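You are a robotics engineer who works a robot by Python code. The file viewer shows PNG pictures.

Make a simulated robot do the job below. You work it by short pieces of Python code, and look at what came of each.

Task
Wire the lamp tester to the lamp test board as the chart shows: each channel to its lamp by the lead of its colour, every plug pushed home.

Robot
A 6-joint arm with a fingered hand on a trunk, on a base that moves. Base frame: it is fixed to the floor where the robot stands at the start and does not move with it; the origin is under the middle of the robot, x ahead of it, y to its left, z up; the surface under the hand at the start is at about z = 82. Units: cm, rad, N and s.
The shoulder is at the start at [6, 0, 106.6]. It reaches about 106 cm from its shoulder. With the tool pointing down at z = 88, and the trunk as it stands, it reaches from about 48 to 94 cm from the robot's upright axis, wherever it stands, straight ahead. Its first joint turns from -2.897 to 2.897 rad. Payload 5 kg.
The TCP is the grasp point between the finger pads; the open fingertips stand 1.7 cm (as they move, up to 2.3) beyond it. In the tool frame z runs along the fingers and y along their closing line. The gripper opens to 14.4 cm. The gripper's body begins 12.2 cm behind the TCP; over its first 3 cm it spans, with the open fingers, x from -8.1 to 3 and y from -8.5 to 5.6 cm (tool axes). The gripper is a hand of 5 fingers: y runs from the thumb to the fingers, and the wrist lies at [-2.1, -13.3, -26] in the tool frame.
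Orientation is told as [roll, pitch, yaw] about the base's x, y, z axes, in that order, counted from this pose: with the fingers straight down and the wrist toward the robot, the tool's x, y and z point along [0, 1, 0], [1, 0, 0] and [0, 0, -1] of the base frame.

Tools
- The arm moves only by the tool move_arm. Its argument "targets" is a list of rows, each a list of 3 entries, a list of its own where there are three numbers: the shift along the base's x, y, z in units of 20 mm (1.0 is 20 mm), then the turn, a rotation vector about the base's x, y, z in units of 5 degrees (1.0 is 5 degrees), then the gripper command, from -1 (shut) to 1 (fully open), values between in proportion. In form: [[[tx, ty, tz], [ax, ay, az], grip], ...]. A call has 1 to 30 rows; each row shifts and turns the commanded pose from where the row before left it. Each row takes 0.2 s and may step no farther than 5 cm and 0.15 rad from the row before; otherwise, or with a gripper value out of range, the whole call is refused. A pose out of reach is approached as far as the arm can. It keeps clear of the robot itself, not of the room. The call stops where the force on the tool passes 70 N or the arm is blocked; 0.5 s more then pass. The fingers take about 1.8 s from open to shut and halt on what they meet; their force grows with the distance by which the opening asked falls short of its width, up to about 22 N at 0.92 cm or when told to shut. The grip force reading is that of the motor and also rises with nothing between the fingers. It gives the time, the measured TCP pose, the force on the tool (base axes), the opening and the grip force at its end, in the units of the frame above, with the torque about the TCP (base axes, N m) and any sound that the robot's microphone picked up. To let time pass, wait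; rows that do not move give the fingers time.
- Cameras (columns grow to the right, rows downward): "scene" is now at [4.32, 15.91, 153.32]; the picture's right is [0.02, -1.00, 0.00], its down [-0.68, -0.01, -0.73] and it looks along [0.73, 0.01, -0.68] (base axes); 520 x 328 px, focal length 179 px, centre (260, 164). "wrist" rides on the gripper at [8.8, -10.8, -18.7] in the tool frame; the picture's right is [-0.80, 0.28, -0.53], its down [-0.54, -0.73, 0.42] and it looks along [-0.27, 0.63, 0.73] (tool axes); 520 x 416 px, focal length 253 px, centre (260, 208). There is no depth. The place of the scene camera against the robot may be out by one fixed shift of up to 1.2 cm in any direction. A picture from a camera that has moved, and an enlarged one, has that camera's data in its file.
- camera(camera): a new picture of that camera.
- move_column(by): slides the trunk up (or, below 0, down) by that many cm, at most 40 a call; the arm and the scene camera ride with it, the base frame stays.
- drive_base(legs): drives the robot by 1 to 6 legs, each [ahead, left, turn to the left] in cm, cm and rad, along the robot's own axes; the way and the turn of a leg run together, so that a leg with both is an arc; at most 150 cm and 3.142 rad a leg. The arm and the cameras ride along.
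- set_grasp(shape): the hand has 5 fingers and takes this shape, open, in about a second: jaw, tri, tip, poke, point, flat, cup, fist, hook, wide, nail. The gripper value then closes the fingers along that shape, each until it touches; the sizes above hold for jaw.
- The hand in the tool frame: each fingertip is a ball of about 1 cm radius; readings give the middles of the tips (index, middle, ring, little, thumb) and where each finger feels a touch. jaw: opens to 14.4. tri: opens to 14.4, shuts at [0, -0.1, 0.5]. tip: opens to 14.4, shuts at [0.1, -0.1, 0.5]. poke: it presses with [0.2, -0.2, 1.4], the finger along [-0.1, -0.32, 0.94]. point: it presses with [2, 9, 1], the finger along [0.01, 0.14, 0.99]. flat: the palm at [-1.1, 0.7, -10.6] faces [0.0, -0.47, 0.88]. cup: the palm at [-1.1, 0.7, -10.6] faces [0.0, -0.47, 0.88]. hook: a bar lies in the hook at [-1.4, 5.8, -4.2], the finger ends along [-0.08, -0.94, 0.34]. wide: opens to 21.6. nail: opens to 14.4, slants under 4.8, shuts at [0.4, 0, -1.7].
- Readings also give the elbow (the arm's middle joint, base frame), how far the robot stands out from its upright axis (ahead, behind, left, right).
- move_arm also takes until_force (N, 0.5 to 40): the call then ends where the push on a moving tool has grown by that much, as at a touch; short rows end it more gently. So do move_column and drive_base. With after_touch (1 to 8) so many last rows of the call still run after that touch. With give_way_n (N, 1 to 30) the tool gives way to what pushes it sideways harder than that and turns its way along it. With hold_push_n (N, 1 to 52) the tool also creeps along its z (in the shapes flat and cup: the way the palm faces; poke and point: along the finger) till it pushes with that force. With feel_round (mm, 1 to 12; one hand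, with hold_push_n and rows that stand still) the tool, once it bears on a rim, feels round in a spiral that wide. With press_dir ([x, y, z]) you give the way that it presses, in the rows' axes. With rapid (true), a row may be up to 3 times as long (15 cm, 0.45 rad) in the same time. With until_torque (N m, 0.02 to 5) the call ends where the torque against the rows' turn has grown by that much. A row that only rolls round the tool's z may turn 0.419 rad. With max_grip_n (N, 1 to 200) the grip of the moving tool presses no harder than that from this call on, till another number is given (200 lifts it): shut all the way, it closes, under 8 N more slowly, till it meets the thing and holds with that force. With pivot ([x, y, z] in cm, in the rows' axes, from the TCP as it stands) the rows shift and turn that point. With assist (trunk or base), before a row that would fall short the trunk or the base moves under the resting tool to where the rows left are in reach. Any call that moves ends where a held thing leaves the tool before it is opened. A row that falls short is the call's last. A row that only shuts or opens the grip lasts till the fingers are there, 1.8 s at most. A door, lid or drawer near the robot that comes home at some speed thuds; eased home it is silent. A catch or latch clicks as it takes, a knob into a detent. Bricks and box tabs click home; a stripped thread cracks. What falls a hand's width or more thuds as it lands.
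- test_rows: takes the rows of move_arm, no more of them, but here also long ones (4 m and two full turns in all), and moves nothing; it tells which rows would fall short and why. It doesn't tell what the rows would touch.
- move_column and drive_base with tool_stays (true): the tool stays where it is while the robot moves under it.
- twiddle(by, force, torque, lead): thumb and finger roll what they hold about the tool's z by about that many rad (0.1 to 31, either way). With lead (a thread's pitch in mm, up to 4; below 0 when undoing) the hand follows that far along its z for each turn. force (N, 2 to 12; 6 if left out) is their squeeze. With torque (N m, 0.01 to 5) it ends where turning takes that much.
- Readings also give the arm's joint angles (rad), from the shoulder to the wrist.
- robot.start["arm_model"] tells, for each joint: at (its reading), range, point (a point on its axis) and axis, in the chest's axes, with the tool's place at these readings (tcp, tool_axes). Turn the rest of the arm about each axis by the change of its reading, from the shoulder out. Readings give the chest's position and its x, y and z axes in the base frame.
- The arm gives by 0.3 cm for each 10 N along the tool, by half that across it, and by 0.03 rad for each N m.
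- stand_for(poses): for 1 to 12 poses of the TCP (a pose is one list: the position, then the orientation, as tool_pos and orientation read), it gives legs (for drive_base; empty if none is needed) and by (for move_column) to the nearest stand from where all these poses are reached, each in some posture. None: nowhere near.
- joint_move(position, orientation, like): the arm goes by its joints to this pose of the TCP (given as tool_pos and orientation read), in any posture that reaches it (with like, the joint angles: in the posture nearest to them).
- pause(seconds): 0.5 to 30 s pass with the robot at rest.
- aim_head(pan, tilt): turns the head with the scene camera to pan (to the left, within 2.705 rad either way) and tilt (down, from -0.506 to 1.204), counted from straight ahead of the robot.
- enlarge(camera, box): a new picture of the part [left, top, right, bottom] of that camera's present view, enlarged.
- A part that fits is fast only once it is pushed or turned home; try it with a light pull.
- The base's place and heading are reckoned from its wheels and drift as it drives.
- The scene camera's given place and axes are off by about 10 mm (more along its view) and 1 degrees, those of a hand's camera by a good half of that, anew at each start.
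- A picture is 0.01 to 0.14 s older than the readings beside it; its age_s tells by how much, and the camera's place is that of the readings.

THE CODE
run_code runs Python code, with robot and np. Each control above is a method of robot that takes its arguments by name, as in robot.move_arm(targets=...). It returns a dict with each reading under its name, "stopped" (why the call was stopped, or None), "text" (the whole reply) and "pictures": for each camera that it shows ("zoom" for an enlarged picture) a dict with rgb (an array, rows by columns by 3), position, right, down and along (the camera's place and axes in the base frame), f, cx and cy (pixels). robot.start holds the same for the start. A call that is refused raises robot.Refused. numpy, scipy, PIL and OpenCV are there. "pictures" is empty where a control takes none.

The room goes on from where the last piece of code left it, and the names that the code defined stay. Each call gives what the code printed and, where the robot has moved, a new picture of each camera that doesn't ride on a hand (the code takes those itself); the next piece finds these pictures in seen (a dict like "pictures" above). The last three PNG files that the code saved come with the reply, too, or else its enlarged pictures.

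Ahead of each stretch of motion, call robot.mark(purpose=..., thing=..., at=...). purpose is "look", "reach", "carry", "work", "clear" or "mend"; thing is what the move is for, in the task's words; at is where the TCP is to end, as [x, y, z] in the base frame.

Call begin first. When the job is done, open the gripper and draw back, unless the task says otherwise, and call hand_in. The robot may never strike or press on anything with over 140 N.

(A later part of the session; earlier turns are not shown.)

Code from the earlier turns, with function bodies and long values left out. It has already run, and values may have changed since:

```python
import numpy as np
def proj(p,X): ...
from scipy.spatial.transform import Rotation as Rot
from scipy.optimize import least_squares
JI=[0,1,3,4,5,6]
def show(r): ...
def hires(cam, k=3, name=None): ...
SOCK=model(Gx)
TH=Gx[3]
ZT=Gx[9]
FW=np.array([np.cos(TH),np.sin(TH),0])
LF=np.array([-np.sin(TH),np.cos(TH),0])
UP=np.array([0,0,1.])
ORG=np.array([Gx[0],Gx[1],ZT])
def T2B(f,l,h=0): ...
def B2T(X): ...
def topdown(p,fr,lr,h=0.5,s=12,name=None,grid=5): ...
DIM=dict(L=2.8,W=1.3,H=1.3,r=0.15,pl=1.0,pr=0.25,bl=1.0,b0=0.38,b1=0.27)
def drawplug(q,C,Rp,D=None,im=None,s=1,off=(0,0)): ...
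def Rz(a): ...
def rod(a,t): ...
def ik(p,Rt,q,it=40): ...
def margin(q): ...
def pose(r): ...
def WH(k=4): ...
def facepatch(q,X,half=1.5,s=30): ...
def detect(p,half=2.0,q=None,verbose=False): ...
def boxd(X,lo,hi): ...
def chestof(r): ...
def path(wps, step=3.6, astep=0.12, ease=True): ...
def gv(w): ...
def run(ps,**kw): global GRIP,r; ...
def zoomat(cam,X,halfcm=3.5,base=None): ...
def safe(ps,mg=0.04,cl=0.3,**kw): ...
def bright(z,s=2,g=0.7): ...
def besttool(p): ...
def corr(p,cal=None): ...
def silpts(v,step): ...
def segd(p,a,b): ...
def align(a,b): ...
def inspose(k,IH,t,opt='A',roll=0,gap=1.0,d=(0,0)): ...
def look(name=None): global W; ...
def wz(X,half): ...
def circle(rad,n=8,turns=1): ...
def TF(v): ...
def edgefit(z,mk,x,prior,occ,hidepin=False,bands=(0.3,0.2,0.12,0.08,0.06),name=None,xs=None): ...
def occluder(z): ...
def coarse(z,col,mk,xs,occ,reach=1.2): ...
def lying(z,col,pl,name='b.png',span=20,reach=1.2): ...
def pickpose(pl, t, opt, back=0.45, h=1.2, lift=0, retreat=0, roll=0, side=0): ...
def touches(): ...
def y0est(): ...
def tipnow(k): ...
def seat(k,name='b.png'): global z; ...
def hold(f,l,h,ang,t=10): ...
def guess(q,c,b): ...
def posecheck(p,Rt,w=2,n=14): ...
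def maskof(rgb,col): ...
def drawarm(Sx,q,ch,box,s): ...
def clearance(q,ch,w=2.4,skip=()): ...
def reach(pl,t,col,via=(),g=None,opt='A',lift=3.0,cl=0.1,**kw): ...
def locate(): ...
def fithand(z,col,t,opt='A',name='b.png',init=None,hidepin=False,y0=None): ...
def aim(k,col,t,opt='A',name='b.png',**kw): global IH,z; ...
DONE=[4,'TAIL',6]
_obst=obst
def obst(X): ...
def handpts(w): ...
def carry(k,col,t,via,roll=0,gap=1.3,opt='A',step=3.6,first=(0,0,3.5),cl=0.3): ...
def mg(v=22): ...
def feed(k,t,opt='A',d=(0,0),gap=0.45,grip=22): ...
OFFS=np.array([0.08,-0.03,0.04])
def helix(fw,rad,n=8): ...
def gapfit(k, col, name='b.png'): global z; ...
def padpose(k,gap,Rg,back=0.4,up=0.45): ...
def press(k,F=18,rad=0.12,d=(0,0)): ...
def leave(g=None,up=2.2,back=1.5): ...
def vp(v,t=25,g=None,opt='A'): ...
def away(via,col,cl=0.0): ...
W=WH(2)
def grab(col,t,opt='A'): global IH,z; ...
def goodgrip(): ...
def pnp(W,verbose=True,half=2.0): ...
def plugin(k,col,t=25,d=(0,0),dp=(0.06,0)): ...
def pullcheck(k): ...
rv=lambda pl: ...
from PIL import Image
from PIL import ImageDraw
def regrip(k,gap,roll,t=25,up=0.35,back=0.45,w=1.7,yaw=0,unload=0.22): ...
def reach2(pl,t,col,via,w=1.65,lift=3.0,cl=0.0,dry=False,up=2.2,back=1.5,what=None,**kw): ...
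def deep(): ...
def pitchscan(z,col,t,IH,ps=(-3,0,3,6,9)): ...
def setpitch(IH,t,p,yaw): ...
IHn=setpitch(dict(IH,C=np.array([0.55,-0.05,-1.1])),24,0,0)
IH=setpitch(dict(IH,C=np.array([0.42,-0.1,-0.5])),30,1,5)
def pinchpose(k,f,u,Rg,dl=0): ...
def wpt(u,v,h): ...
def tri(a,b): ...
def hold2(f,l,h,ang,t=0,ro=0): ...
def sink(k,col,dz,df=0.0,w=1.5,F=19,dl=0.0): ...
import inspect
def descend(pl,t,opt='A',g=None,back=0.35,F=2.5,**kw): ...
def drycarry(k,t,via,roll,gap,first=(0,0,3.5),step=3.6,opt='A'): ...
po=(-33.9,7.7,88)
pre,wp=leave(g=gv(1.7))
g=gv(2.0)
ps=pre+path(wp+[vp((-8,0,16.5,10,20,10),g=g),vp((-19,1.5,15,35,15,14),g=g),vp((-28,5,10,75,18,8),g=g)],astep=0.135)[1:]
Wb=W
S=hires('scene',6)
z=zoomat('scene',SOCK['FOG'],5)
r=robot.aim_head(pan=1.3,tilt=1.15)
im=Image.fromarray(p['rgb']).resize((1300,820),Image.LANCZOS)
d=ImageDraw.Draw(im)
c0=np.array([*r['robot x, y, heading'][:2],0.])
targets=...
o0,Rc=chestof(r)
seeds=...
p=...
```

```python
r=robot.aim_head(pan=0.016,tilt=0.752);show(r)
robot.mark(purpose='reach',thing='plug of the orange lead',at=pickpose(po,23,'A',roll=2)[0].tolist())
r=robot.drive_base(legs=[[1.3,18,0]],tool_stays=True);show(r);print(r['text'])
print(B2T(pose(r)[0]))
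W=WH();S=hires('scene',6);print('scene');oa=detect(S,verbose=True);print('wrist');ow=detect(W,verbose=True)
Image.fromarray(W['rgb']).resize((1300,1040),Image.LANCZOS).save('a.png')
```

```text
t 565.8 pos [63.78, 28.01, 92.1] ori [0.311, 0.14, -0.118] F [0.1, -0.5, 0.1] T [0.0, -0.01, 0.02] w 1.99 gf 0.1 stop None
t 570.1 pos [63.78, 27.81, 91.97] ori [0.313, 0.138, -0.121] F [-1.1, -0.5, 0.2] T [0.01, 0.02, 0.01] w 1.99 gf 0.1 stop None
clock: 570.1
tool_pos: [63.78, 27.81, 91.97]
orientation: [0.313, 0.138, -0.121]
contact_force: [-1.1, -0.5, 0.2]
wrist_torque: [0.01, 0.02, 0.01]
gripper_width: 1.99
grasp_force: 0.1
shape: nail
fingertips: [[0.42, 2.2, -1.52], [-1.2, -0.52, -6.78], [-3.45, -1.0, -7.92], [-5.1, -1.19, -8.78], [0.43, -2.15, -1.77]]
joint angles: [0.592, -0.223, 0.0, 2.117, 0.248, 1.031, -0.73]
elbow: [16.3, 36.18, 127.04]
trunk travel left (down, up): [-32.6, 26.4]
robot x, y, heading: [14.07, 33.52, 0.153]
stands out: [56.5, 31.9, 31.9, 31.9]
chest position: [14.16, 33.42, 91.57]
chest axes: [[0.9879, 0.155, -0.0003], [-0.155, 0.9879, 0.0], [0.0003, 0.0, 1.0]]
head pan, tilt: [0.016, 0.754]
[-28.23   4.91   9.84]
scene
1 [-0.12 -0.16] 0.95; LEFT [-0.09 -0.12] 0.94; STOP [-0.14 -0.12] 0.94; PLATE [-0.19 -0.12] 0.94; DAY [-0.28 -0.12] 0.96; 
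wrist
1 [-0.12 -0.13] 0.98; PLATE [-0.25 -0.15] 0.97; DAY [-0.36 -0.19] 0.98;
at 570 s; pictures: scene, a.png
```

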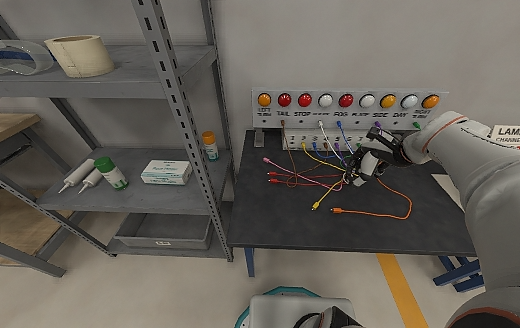

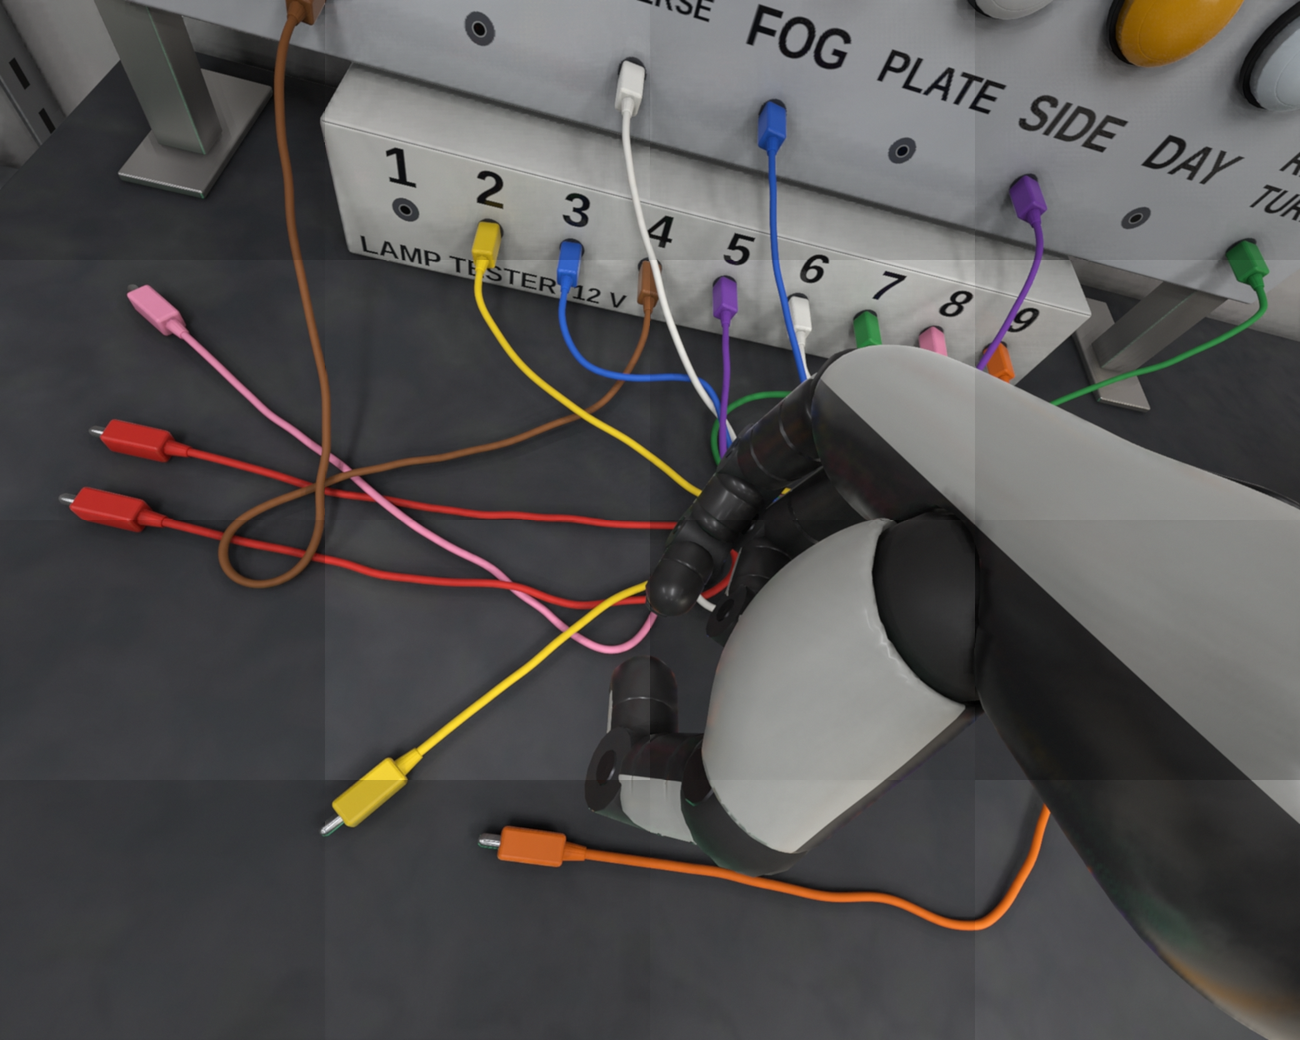

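```python
print('wrist before');Wb0=dict(Wb);Wb0.pop('true');owb=detect(Wb0,verbose=True)
Pt=pose(r)[0]
def drift(x,X): return Pt+(X-Pt)@Rz(x[3]).T+x[:3]
Wo=dict(W);P_,R_=besttool(W);Wo['true']=(P_+FW*OFFS[0]+LF*OFFS[1]+UP*OFFS[2],R_)
bias=np.array([0,0.055,-0.03])
def fr(x,ws=1,ww=1):
    a=[(proj(corr(S),drift(x,SOCK[k]+LF*bias[1]+UP*bias[2]))-oa[k])/0.5*ws for k in oa]
    b=[(proj(corr(Wo),drift(x,SOCK[k]))-ow[k])/1.2*ww for k in ow]
    return np.r_[np.ravel(a),np.ravel(b),x[2]/0.08]
for ws,ww in ((1,0.001),(0.001,1),(1,1)):
    so=least_squares(lambda x:fr(x,ws,ww),np.zeros(4),x_scale=[1,1,1,.02]);print(ws,ww,TF(so.x[:3]),'yaw mrad %.1f'%(so.x[3]*1000),'rms %.2f'%np.std(so.fun))
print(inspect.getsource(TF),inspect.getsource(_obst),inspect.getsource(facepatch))
```

```text
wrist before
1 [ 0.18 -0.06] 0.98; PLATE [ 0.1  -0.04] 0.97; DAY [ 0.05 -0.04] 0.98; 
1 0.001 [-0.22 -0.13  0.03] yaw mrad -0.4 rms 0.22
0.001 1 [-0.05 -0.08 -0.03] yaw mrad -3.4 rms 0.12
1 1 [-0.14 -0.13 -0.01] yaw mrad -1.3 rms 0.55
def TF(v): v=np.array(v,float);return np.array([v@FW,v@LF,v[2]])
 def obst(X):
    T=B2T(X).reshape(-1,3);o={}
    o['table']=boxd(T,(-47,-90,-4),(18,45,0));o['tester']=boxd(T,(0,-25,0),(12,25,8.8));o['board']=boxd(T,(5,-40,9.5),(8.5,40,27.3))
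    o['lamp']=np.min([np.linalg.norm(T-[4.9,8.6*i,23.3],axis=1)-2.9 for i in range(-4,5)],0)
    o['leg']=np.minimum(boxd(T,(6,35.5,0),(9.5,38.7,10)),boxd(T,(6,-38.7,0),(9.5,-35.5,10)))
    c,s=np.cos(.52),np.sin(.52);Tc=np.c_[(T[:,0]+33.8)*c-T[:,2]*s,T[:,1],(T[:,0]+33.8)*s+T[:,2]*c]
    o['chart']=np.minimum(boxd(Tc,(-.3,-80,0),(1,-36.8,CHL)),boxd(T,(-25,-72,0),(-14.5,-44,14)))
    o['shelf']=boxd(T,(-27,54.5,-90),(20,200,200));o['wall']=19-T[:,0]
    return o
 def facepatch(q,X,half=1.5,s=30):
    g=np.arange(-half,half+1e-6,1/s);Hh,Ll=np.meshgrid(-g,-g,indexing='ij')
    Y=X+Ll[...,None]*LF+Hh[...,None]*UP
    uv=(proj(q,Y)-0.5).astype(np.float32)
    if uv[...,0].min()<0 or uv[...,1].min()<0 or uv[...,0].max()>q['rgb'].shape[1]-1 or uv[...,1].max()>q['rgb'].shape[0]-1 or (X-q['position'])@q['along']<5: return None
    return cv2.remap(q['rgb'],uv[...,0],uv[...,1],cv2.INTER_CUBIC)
at 570 s; pictures: none, as the robot has not moved
```

```python
OLD=dict(ORG=ORG.copy(),TH=TH,FW=FW.copy(),LF=LF.copy(),SOCK={k:v.copy() for k,v in SOCK.items()},ZT=ZT)
def reframe(dt,dth,about):
    global ORG,TH,FW,LF,ZT
    d=FW*dt[0]+LF*dt[1]+UP*dt[2];mv=lambda X:about+(X-about)@Rz(dth).T+d
    for k in SOCK: SOCK[k]=mv(SOCK[k])
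    ORG=mv(ORG);ZT=ORG[2];TH=TH+dth;FW=Rz(dth)@FW;LF=Rz(dth)@LF
reframe((-0.12,-0.14,-0.02),-0.0018,Pt)
pnp(W)
po=lying(zoomat('wrist',T2B(po[0],po[1],0.6),4),'orange',po,span=10,reach=1.5)
g=gv(2.0);H1=pickpose(po,23,'A',lift=2.8,roll=2)
ps=path([(*pose(r),g),(*H1,g)],step=3);safe(ps,wfix=2)
run(ps);look('a.png')
pl=lying(zoomat('wrist',T2B(po[0],po[1],0.6),4),'orange',po,span=10,reach=1.5)
```

```text
pnp [1, 'PLATE', 'DAY'] shift [ 0.03 -0.04  0.04] rot [-0.9 -0.1  0.3] rms 0.11
orange lies at [-34.3    7.56] angle 86.7 [109, 30, 30] rms 0.018
rows 5 ik True margin 0.17 maxdq 0.17 min|q6| 1.02 end [ 0.77 -0.25  2.39  0.59  1.07 -1.37] clear [(3.9, 'table', 'idip'), (4.6, 'table', 'rpip'), (4.8, 'table', 'rdip'), (4.9, 'table', 'mdip')]
t 571.6 pos [57.45, 29.22, 84.38] ori [0.399, 0.034, 0.092] F [0.2, -0.3, 0.2] T [0.01, 0.01, 0.02] w 1.99 gf 0.1 stop None
  table frame [-34.17   7.36   2.27] miss [ 0.16 -0.02 -0.02] [-2. -1.  4.] q [0.768, -0.246, 0.0, 2.389, 0.592, 1.072, -1.382]
pnp [1, 'PLATE'] shift [-0.02 -0.08  0.05] rot [-0.7 -0.5 -0.4] rms 0.26
orange lies at [-34.34   7.61] angle 86.5 [43, 8, 34] rms 0.017
at 572 s; pictures: scene, a.png, b.png
```

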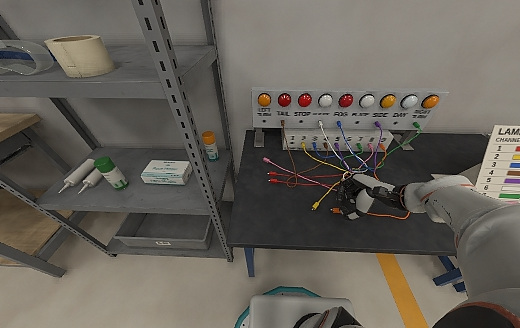

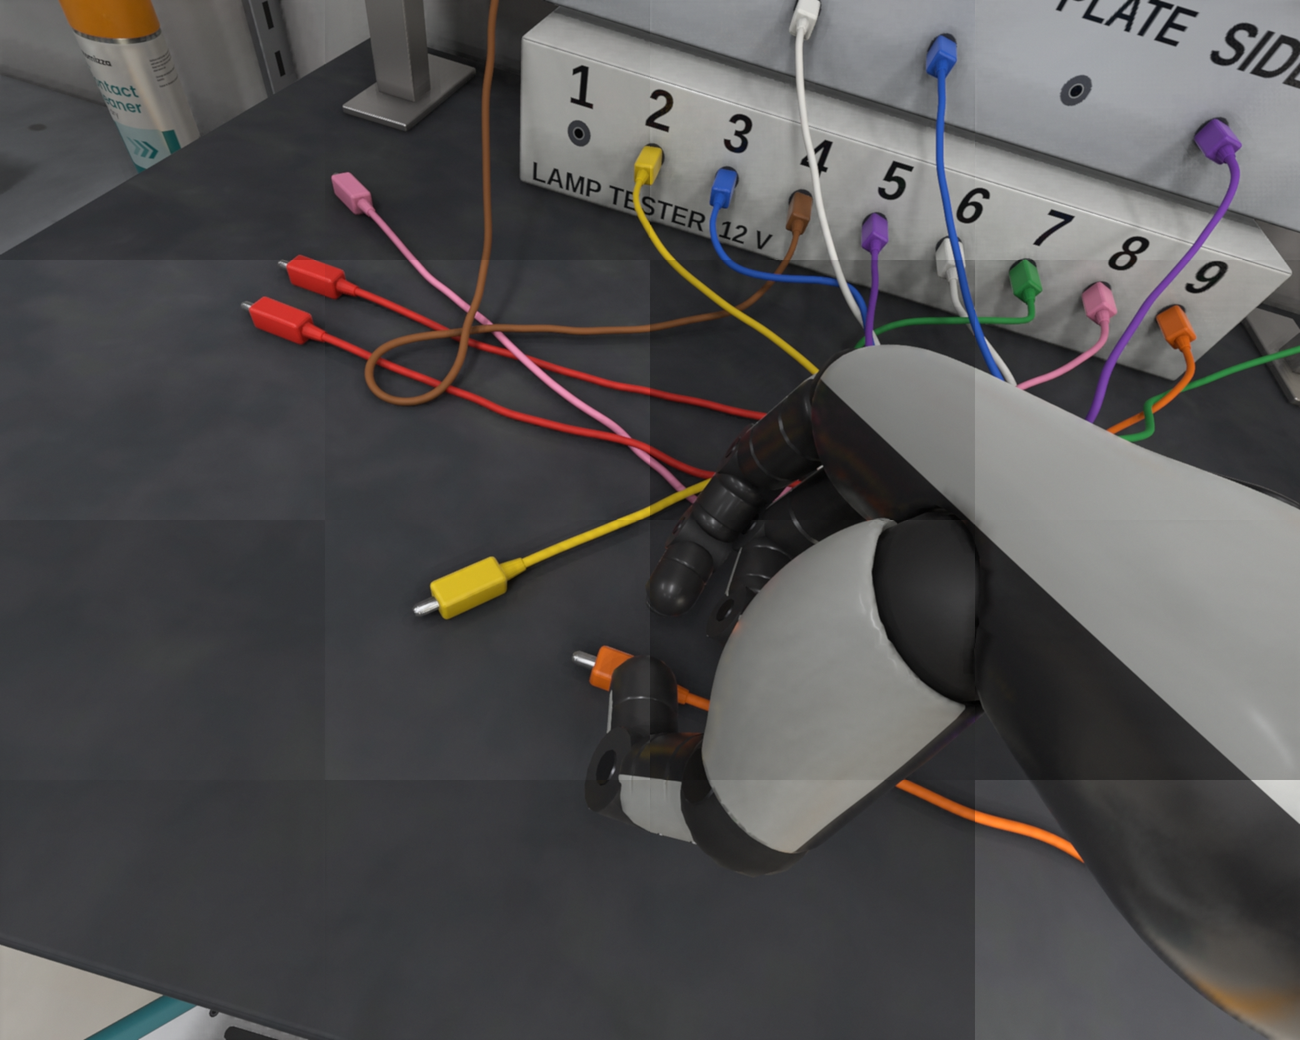

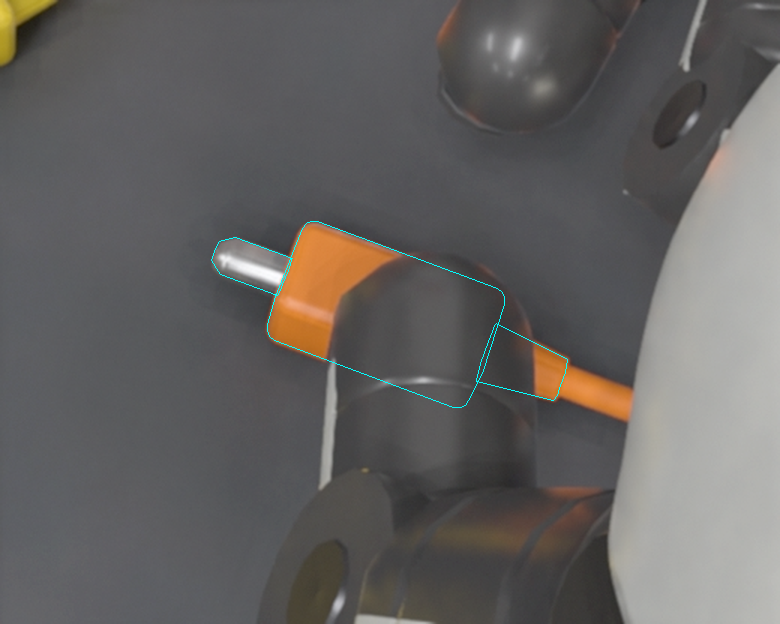

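```python
descend(pl,23,back=0.45,F=4,roll=2,g=gv(1.9));print(deep())
z=zoomat('wrist',pose(r)[0],3.5);bright(z,1.5).save('a.png')
if deep()<1.3:
    grab('orange',23);print(r['gripper_width'],r['grasp_force'])
    for via in ([(-30,2,8,70,18,8),(-24,-10,13,40,18,12),(-16,-21,16,12,20,10),(-8,-25,15.5,3,23,8)],):
        drycarry('DAY',23,via,8,2.3)
```

```text
rows 10 ik True margin 0.12 maxdq 0.02 min|q6| 0.99 end [ 0.77 -0.2   2.44  0.68  0.99 -1.45] clear [(0.4, 'table', 'idip'), (1.2, 'table', 'rpip'), (1.4, 'table', 'rdip'), (1.5, 'table', 'lpip')]
t 574.3 pos [57.05, 29.44, 81.52] ori [0.4, 0.032, 0.083] F [0.2, 0.5, 1.8] T [0.0, -0.02, 0.02] w 2.05 gf 0.1 stop stopped in row 10: the force on the tool changed by as much as was asked; the commanded pose now lies on the row's line, as far along as the tool got
  table frame [-34.53   7.64  -0.59] miss [-0.19  0.17  0.57] [-1. -3. -1.] q [0.768, -0.209, 0.0, 2.44, 0.668, 1.002, -1.443]
  pinch [-34.54   7.35   1.12] touches [(0, array([-32.94,   6.94,   0.05]))] [0.39, 2.05, -1.56] [0.31, -2.11, -1.78]
1.1163204876638986
t 576.0 pos [57.01, 29.36, 81.38] ori [0.398, 0.034, 0.084] F [0.0, 0.8, -0.5] T [0.02, 0.0, 0.0] w 0.88 gf 10.2 stop None
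  pinch [-34.59   7.28   0.98] tips [0.54, 1.35, -1.62] [0.27, -1.47, -1.94] touch [[0.33, 0.61, -1.66], None, None, None, [0.31, -0.55, -1.83]] ['mean force: [0.04, -0.04, 1.05]']
  touches [(0, array([-33.94,   7.19,   0.91])), (4, array([-35.09,   7.17,   1.1 ]))]
in hand: centre [ 0.53  0.02 -1.05] tip [ 2.63 -0.02 -0.05] roll,pitch,yaw [5.2 2.4 1. ] [49, 25, 33] rms 0.020
0.88 10.2
rows 19 ik True margin 0.12 maxdq 0.22 min|q6| 0.98 end [ 0.53  0.69  0.93 -0.65  1.12  1.06] clear [(0.9, 'table', 'idip'), (1.6, 'table', 'rpip'), (1.8, 'table', 'rdip'), (1.9, 'table', 'mdip')]
    at home: closed [(0.8, 'board', 'itip'), (0.9, 'board', 'ttip')] open [(0.8, 'board', 'itip'), (0.9, 'board', 'ttip')] margin 0.67
at 576 s; pictures: scene, a.png, b.png
```

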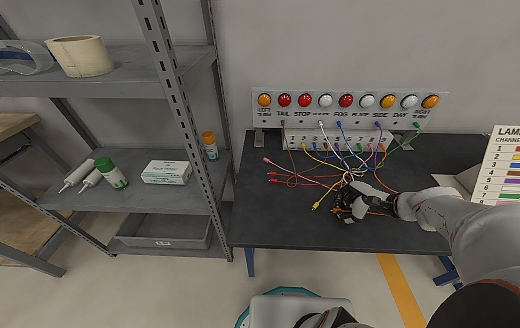

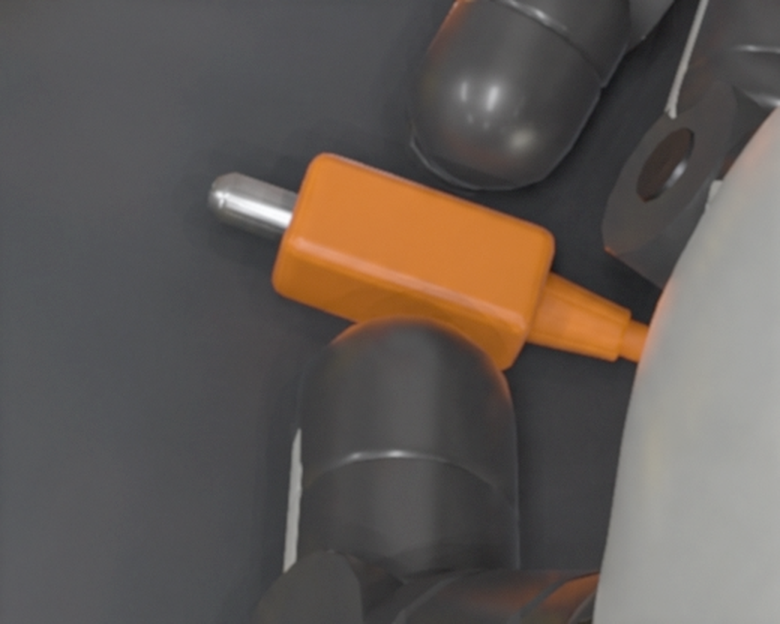

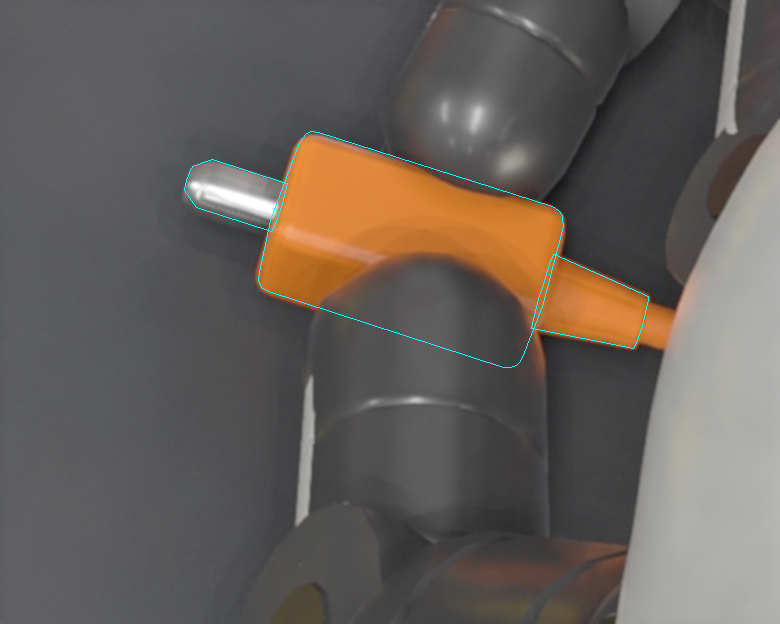

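```python
e=carry('DAY','orange',23,[(-30,2,8,70,18,8),(-24,-10,13,40,18,12),(-16,-21,16,12,20,10),(-8,-25,15.5,3,23,8)],roll=8,gap=2.3,cl=0.2)
print(TF(r['contact_force']),r['grasp_force'])
```

```text
rows 19 ik True margin 0.12 maxdq 0.22 min|q6| 0.98 end [ 0.53  0.69  0.93 -0.65  1.12  1.06] clear [(0.9, 'table', 'idip'), (1.6, 'table', 'rpip'), (1.8, 'table', 'rdip'), (1.9, 'table', 'mdip')]
  at home: closed [(0.8, 'board', 'itip'), (0.9, 'board', 'ttip')] open [(0.8, 'board', 'itip'), (0.9, 'board', 'ttip')] margin 0.67
t 580.9 pos [96.49, 1.46, 93.83] ori [0.448, 0.142, -1.444] F [0.2, -0.5, 0.3] T [0.03, 0.0, 0.01] w 0.73 gf 9.9 stop None
  table frame [  0.43 -25.77  11.72] miss [ 0.11 -0.14 -0.12] [ 3. -7.  0.] q [0.532, 0.682, 0.0, 0.948, -0.634, 1.105, 1.068]
  touch [[0.43, 0.65, -1.45], None, None, None, [0.4, -0.65, -1.74]]
pnp ['DAY'] shift [-0.11 -0.07  0.02] rot [ 0.  -0.  -0.1] rms 0.09
in hand: centre [ 0.54  0.01 -0.96] tip [ 2.68 -0.04 -0.05] roll,pitch,yaw [2.  0.1 1.2] [51, 26, 35] rms 0.014
pin tip from socket (f,l,h) [-2.29 -0.22 -0.  ] axis yaw -0.3 pitch 2.8
[ 0.13 -0.52  0.3 ] 9.9
at 581 s; pictures: scene, a.png, b.png
```

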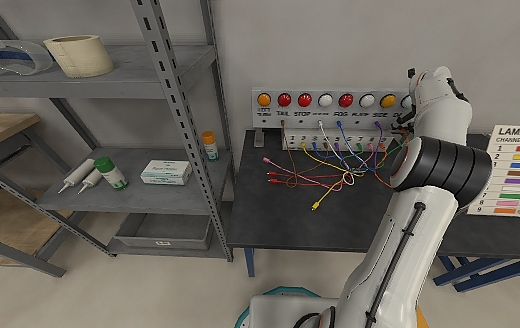

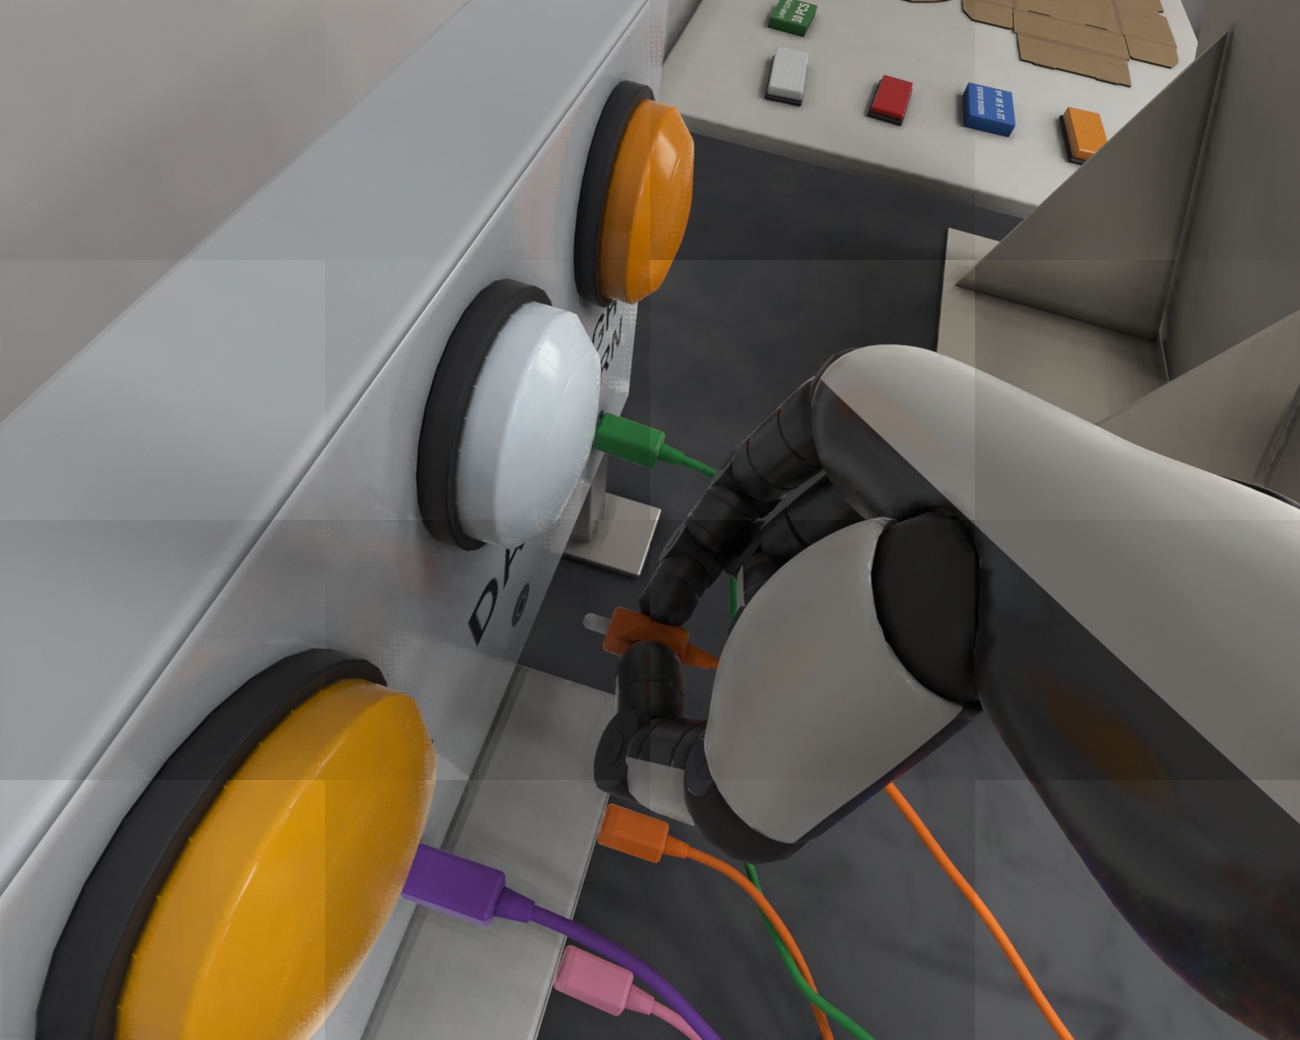

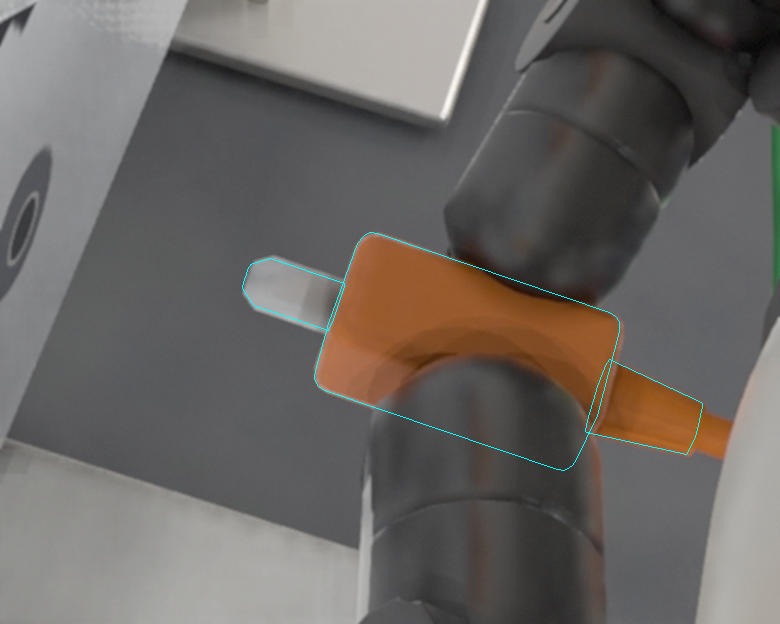

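```python
OFFS[:]=(-0.05,-0.06,0.04)
e=feed('DAY',23)
if e[0]>-0.05 and r['grasp_force']>14:
    s=press('DAY',18,d=(0.06,-0.05))
    if s: pullcheck('DAY');DONE.append('DAY')
    gapfit('DAY','orange')
else:
    print('not pressed',r['grasp_force']);z=zoomat('wrist',pose(r)[0],3);bright(z,1.5).save('b.png')
print(DONE)
```

```text
t 583.8 pos [98.87, 2.09, 93.92] ori [0.398, 0.147, -1.444] F [-2.3, -0.8, -0.2] T [0.01, 0.0, -0.05] w 0.75 gf 18.9 stop stopped in row 12: the force on the tool changed by as much as was asked; the commanded pose now lies on the row's line, as far along as the tool got
  pinch [  2.59 -25.69  13.51] tips [0.42, 1.38, -1.66] [0.27, -1.5, -1.86] touch [[0.21, 0.52, -1.33], None, None, None, [0.17, -0.74, -1.41]] []
  tip at [ 0.28  0.09 -0.07] F [-2.39 -0.46 -0.2 ]
t 586.6 pos [99.98, 2.17, 94.0] ori [0.402, 0.143, -1.448] F [-16.1, -1.1, -1.1] T [-0.01, -0.26, -0.08] w 0.8 gf 20.6 stop None
  pinch [  3.69 -25.76  13.58] tips [0.42, 1.38, -1.66] [0.11, -1.51, -1.79] touch [[0.1, 0.68, -1.23], None, None, None, [-0.17, -0.64, -1.49]] ['mean force: [-16.31, -1.07, -0.6]', 'heard: snap']
  tip at [1.39 0.   0.02] F [-16.09   1.25  -1.1 ] SNAP
t 587.9 pos [99.5, 2.5, 94.05] ori [0.396, 0.145, -1.443] F [2.3, -0.7, -1.6] T [0.01, 0.08, -0.01] w 0.76 gf 21.3 stop None
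  pinch [  3.28 -25.37  13.64] tips [0.5, 1.35, -1.61] [0.52, -1.48, -1.78] touch [[0.46, 0.7, -1.44], None, None, None, [0.29, -0.67, -1.54]] ['mean force: [0.23, -1.86, -0.02]']
  pull [ 2.17 -1.03 -1.6 ] moved [-0.43  0.4   0.05]
pnp: no sockets
  gap 1.05 roll,pitch,yaw [1.7 0.2 0.2] [21, 1, 0] rms 0.012
[4, 'TAIL', 6, 7, 'RIGHT', 8, 3, 'REVERSE', 2, 5, 9, 'SIDE', 'FOG', 'DAY']
at 588 s; pictures: scene, b.png
```

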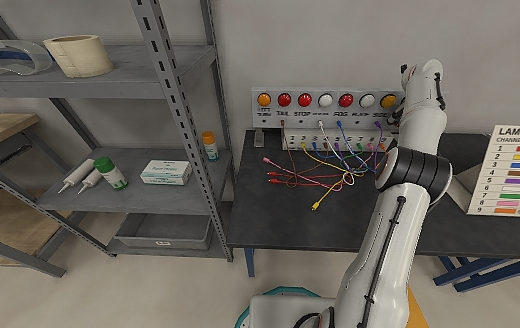

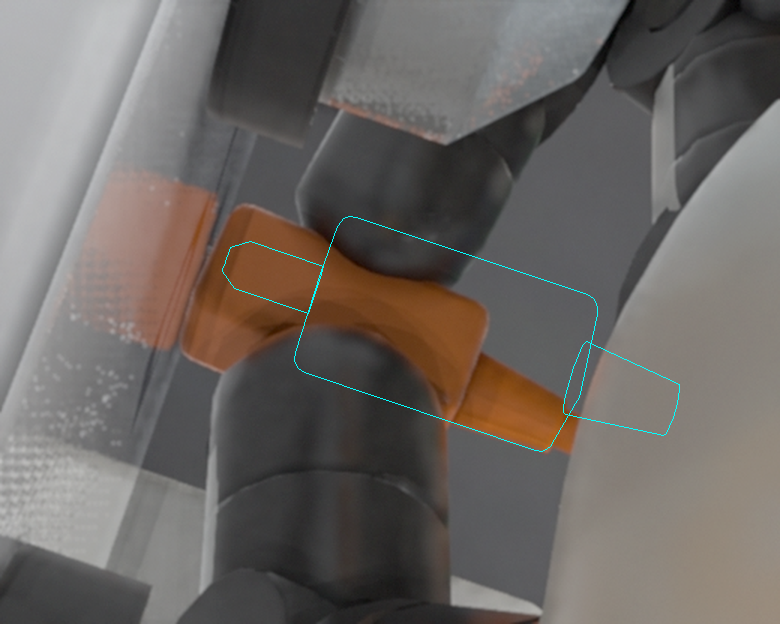

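```python
print(r['text'])
look('a.png')
z=wz(SOCK['DAY']-FW*1.8,3.0);P,R=besttool(z);occ=occluder(z)
def mk(x):
    Rp=Rz(TH)@Rot.from_rotvec([0,x[2],x[3]]).as_matrix()@rod([1,0,0],0.14+x[1]);return SOCK['DAY']+LF*x[4]+UP*x[5]-Rp[:,0]*(x[0]+DIM['L']/2),Rp
pr=lambda x:np.array([x[1]/0.05,x[2]/0.015,x[3]/0.05,x[4]/0.3,x[5]/0.02])
out=[edgefit(z,mk,np.array([g0,0,0,y0,l0,0.]),pr,occ,True,bands=(0.25,0.15,0.1,0.06),xs=[1,.3,.3,.3,1,1]) for g0 in (-0.1,0.15) for y0 in (0,-0.1) for l0 in (0,0.25)]
for o in out: print(o[0].round(2),o[1],round(o[2],3))
x,n,rms=max(out,key=lambda o:sum(o[1])-2500*o[2]);im=bright(z,1.5);drawplug(corr(z),*mk(x),im=im,s=1.5);im.save('b.png')
```

```text
clock: 587.9
tool_pos: [99.5, 2.5, 94.05]
orientation: [0.396, 0.145, -1.443]
contact_force: [2.3, -0.7, -1.6]
mean force: [0.23, -1.86, -0.02]
wrist_torque: [0.01, 0.08, -0.01]
gripper_width: 0.76
grasp_force: 21.3
shape: nail
fingertips: [[0.5, 1.35, -1.61], [-1.23, -0.33, -8.37], [-3.54, -0.58, -9.27], [-5.32, -0.81, -10.05], [0.52, -1.48, -1.78]]
touch: [[0.46, 0.7, -1.44], -, -, -, [0.29, -0.67, -1.54]]
joint angles: [0.497, 0.876, 0.0, 0.602, -0.712, 1.342, 0.942]
elbow: [48.17, 24.25, 111.55]
joints allow a turn about the tool's z of: [0.0, -1.92]
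trunk travel left (down, up): [-32.6, 26.4]
robot x, y, heading: [14.08, 33.51, 0.153]
stands out: [81.6, 31.9, 31.9, 51.9]
chest position: [14.26, 33.35, 91.6]
chest axes: [[0.9879, 0.155, -0.0018], [-0.155, 0.9879, 0.0009], [0.002, -0.0006, 1.0]]
head pan, tilt: [0.016, 0.754]
pnp: no sockets
[-0.09  0.01 -0.    0.13  0.3   0.  ] [38, 11, 0] 0.023
[-0.07  0.03  0.02 -0.08  0.25  0.02] [46, 29, 0] 0.015
[-0.07  0.04  0.01 -0.09  0.24  0.01] [45, 31, 0] 0.015
[-0.07  0.03  0.02 -0.08  0.25  0.02] [45, 29, 0] 0.015
[-0.09  0.02 -0.    0.12  0.3   0.  ] [36, 11, 0] 0.025
[-0.05  0.04  0.   -0.08  0.24  0.01] [45, 31, 0] 0.014
[-0.05  0.09  0.   -0.08  0.24  0.01] [44, 30, 0] 0.014
[-0.05  0.04  0.   -0.08  0.24  0.01] [44, 31, 0] 0.013
at 588 s; pictures: a.png, b.png
```

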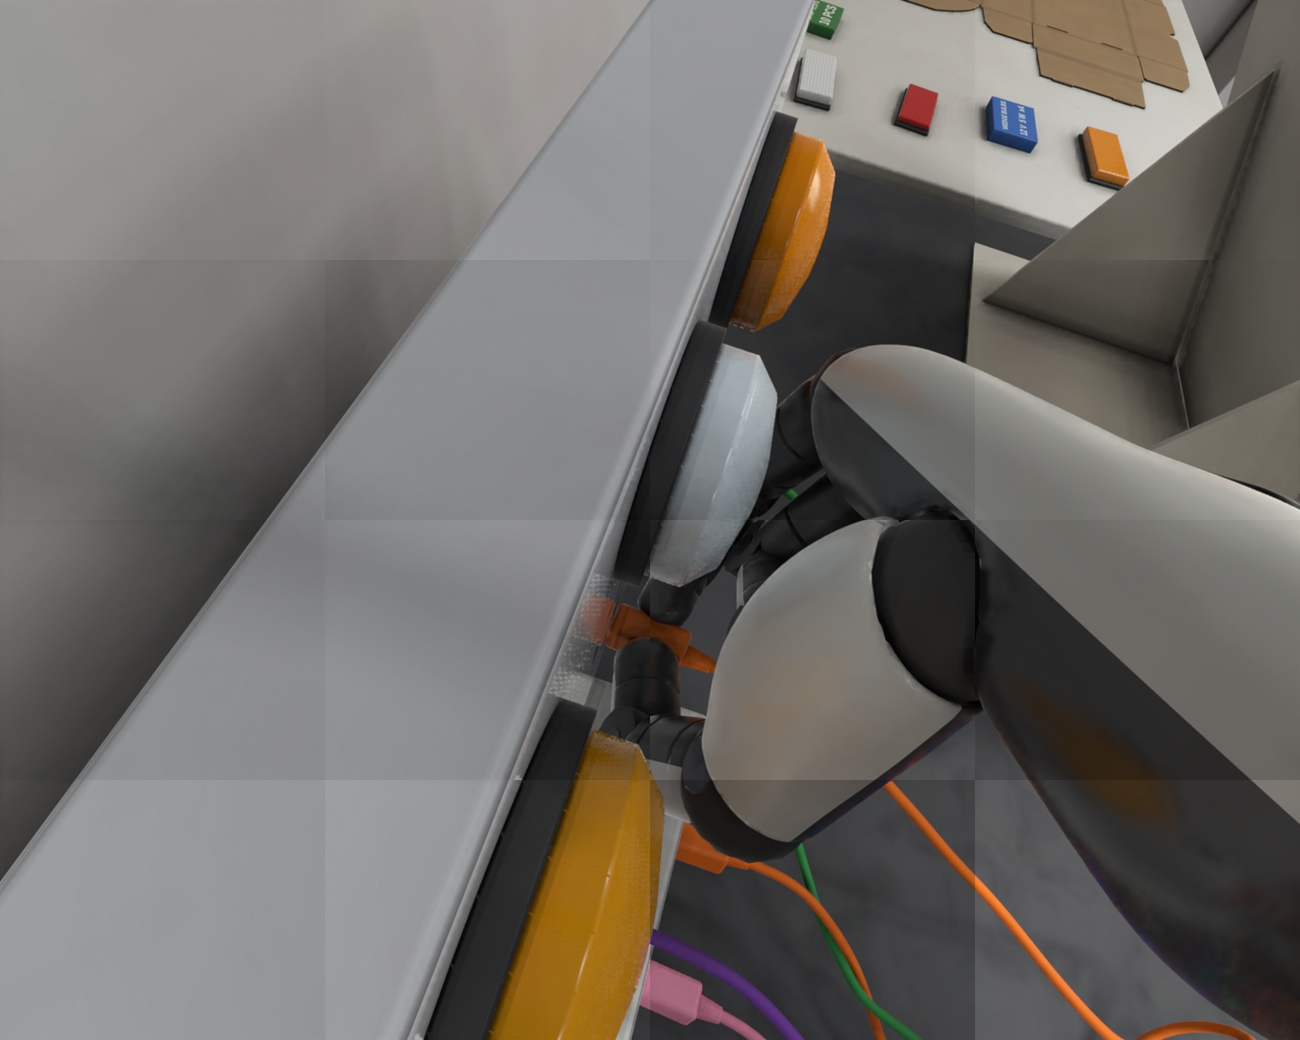

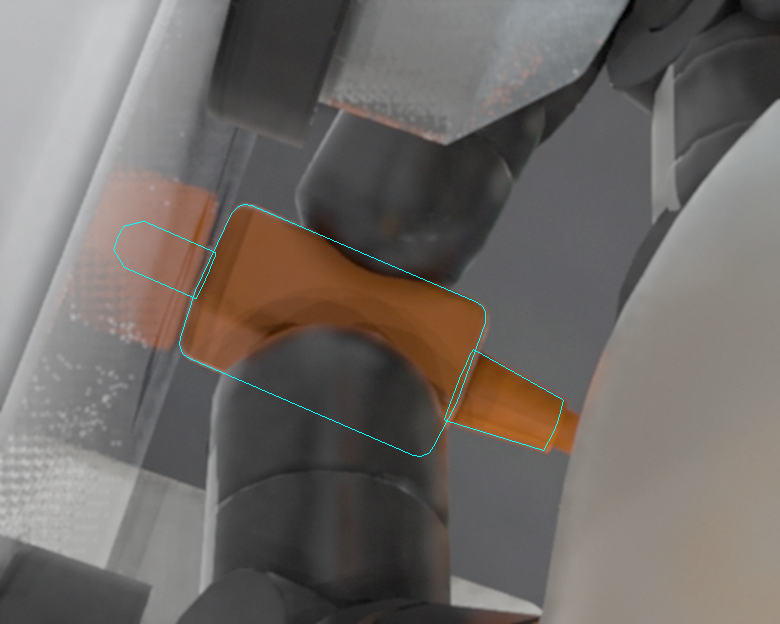

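```python
OFFS[:]=(0.03,-0.05,0.04)
S=hires('scene',6);detect(S,verbose=True)
topdown(S,(-38,4),(-12,40),s=24,name='a.png')
rl=lying(zoomat('scene',T2B(-21.5,30.2,0.6),2.2),'red',(-21.5,30.2,88),span=10,reach=0.8)
ru=lying(zoomat('scene',T2B(-17.4,30.3,0.6),2.2),'red',(-17.4,30.3,88),span=10,reach=0.8)
pk=lying(zoomat('scene',T2B(-8.6,33,0.6),2.2),'pink',(-8.6,33,50),span=10,reach=0.8)
H=handpts(1.7)
for k,v in H.items(): print(k,np.round(v,2),end='; ')
print()
def nearplug(P,R,pl,w):
    H=handpts(w);A=np.array(list(H.values()));T=B2T(P+A[:,:3]@R.T)
    a=np.radians(pl[2]);d=T-np.array([pl[0],pl[1],0.625]);L=np.c_[d[:,0]*np.cos(a)+d[:,1]*np.sin(a),-d[:,0]*np.sin(a)+d[:,1]*np.cos(a),d[:,2]]
    dd=np.minimum(boxd(L,(-1.375,-.64,-.625),(1.375,.64,.625)),boxd(L,(-2.6,-.35,-.35),(2.3,.35,.35)))-A[:,3]
    return sorted((round(float(x),2),k) for x,k in zip(dd,H))[:3]
for nm,a,b in (('lower',rl,ru),('upper',ru,rl)):
    for ro in (-8,-4,0,4,8):
        print(nm,ro,nearplug(*pickpose(a,23,'A',h=1.1,roll=ro),b,1.7))
```

```text
1 [ 0.08 -0.08] 0.95; LEFT [ 0.11 -0.07] 0.95; STOP [ 0.08 -0.05] 0.94; PLATE [ 0.08 -0.02] 0.94; 
red lies at [-21.48  29.84] angle 84.3 [117, 30, 34] rms 0.016
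red lies at [-17.47  30.3 ] angle 86.0 [116, 30, 34] rms 0.017
pink lies at [-8.79 33.01] angle 54.9 [112, 24, 24] rms 0.019
itip [ 0.45  1.85 -1.58  0.88]; idip [ 0.3   4.05 -2.9   1.05]; ipip [ 0.5   6.15 -5.6   1.1 ]; imcp [ 0.5  5.  -9.5  1.5]; ttip [ 0.3  -1.95 -1.8   0.97]; tip [ 0.   -4.75 -2.3   1.25]; tmcp [-0.3 -6.  -6.5  1.5]; tb [ -0.5  -5.5 -10.    2.4]; tb2 [ -0.5  -5.  -14.    2.8]; mdip [-1.3  0.  -4.6  1.1]; mpip [-1.5  2.5 -5.   1.1]; rdip [-3.5  0.  -5.3  1. ]; rpip [-3.9  2.5 -5.5  1.1]; ldip [-5.2 -0.3 -6.3  1. ]; lpip [-6.2  2.  -6.8  1.1]; pe [ -6.4   2.  -11.    1.8]; pe2 [ -6.   -3.  -14.    2.2]; pb [ -2.    1.  -14.    3.5]; cam [  8.8 -10.8 -19.3   2.2]; camarm [  4.5 -10.  -20.    1.8]; fl [ -2.1  -7.  -18.    5. ]; fl2 [ -2.1 -10.  -22.    5.5]; imid [ 0.35  2.95 -2.25  0.95]; tmid [ 0.15 -3.35 -2.05  1.05]; 
lower -8 [(-0.04, 'imid'), (0.52, 'idip'), (0.57, 'itip')]
lower -4 [(-0.24, 'imid'), (0.27, 'idip'), (0.56, 'itip')]
lower 0 [(-0.42, 'imid'), (0.01, 'idip'), (0.56, 'itip')]
lower 4 [(-0.56, 'imid'), (-0.23, 'idip'), (0.57, 'itip')]
lower 8 [(-0.6, 'imid'), (-0.43, 'idip'), (0.59, 'itip')]
upper -8 [(-1.15, 'tip'), (-1.02, 'tmid'), (0.46, 'ttip')]
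upper -4 [(-1.15, 'tip'), (-1.03, 'tmid'), (0.45, 'ttip')]
upper 0 [(-0.97, 'tip'), (-0.95, 'tmid'), (0.45, 'ttip')]
upper 4 [(-0.72, 'tmid'), (-0.66, 'tip'), (0.46, 'ttip')]
upper 8 [(-0.49, 'tmid'), (-0.34, 'tip'), (0.49, 'ttip')]
at 588 s; pictures: a.png, b.png
```

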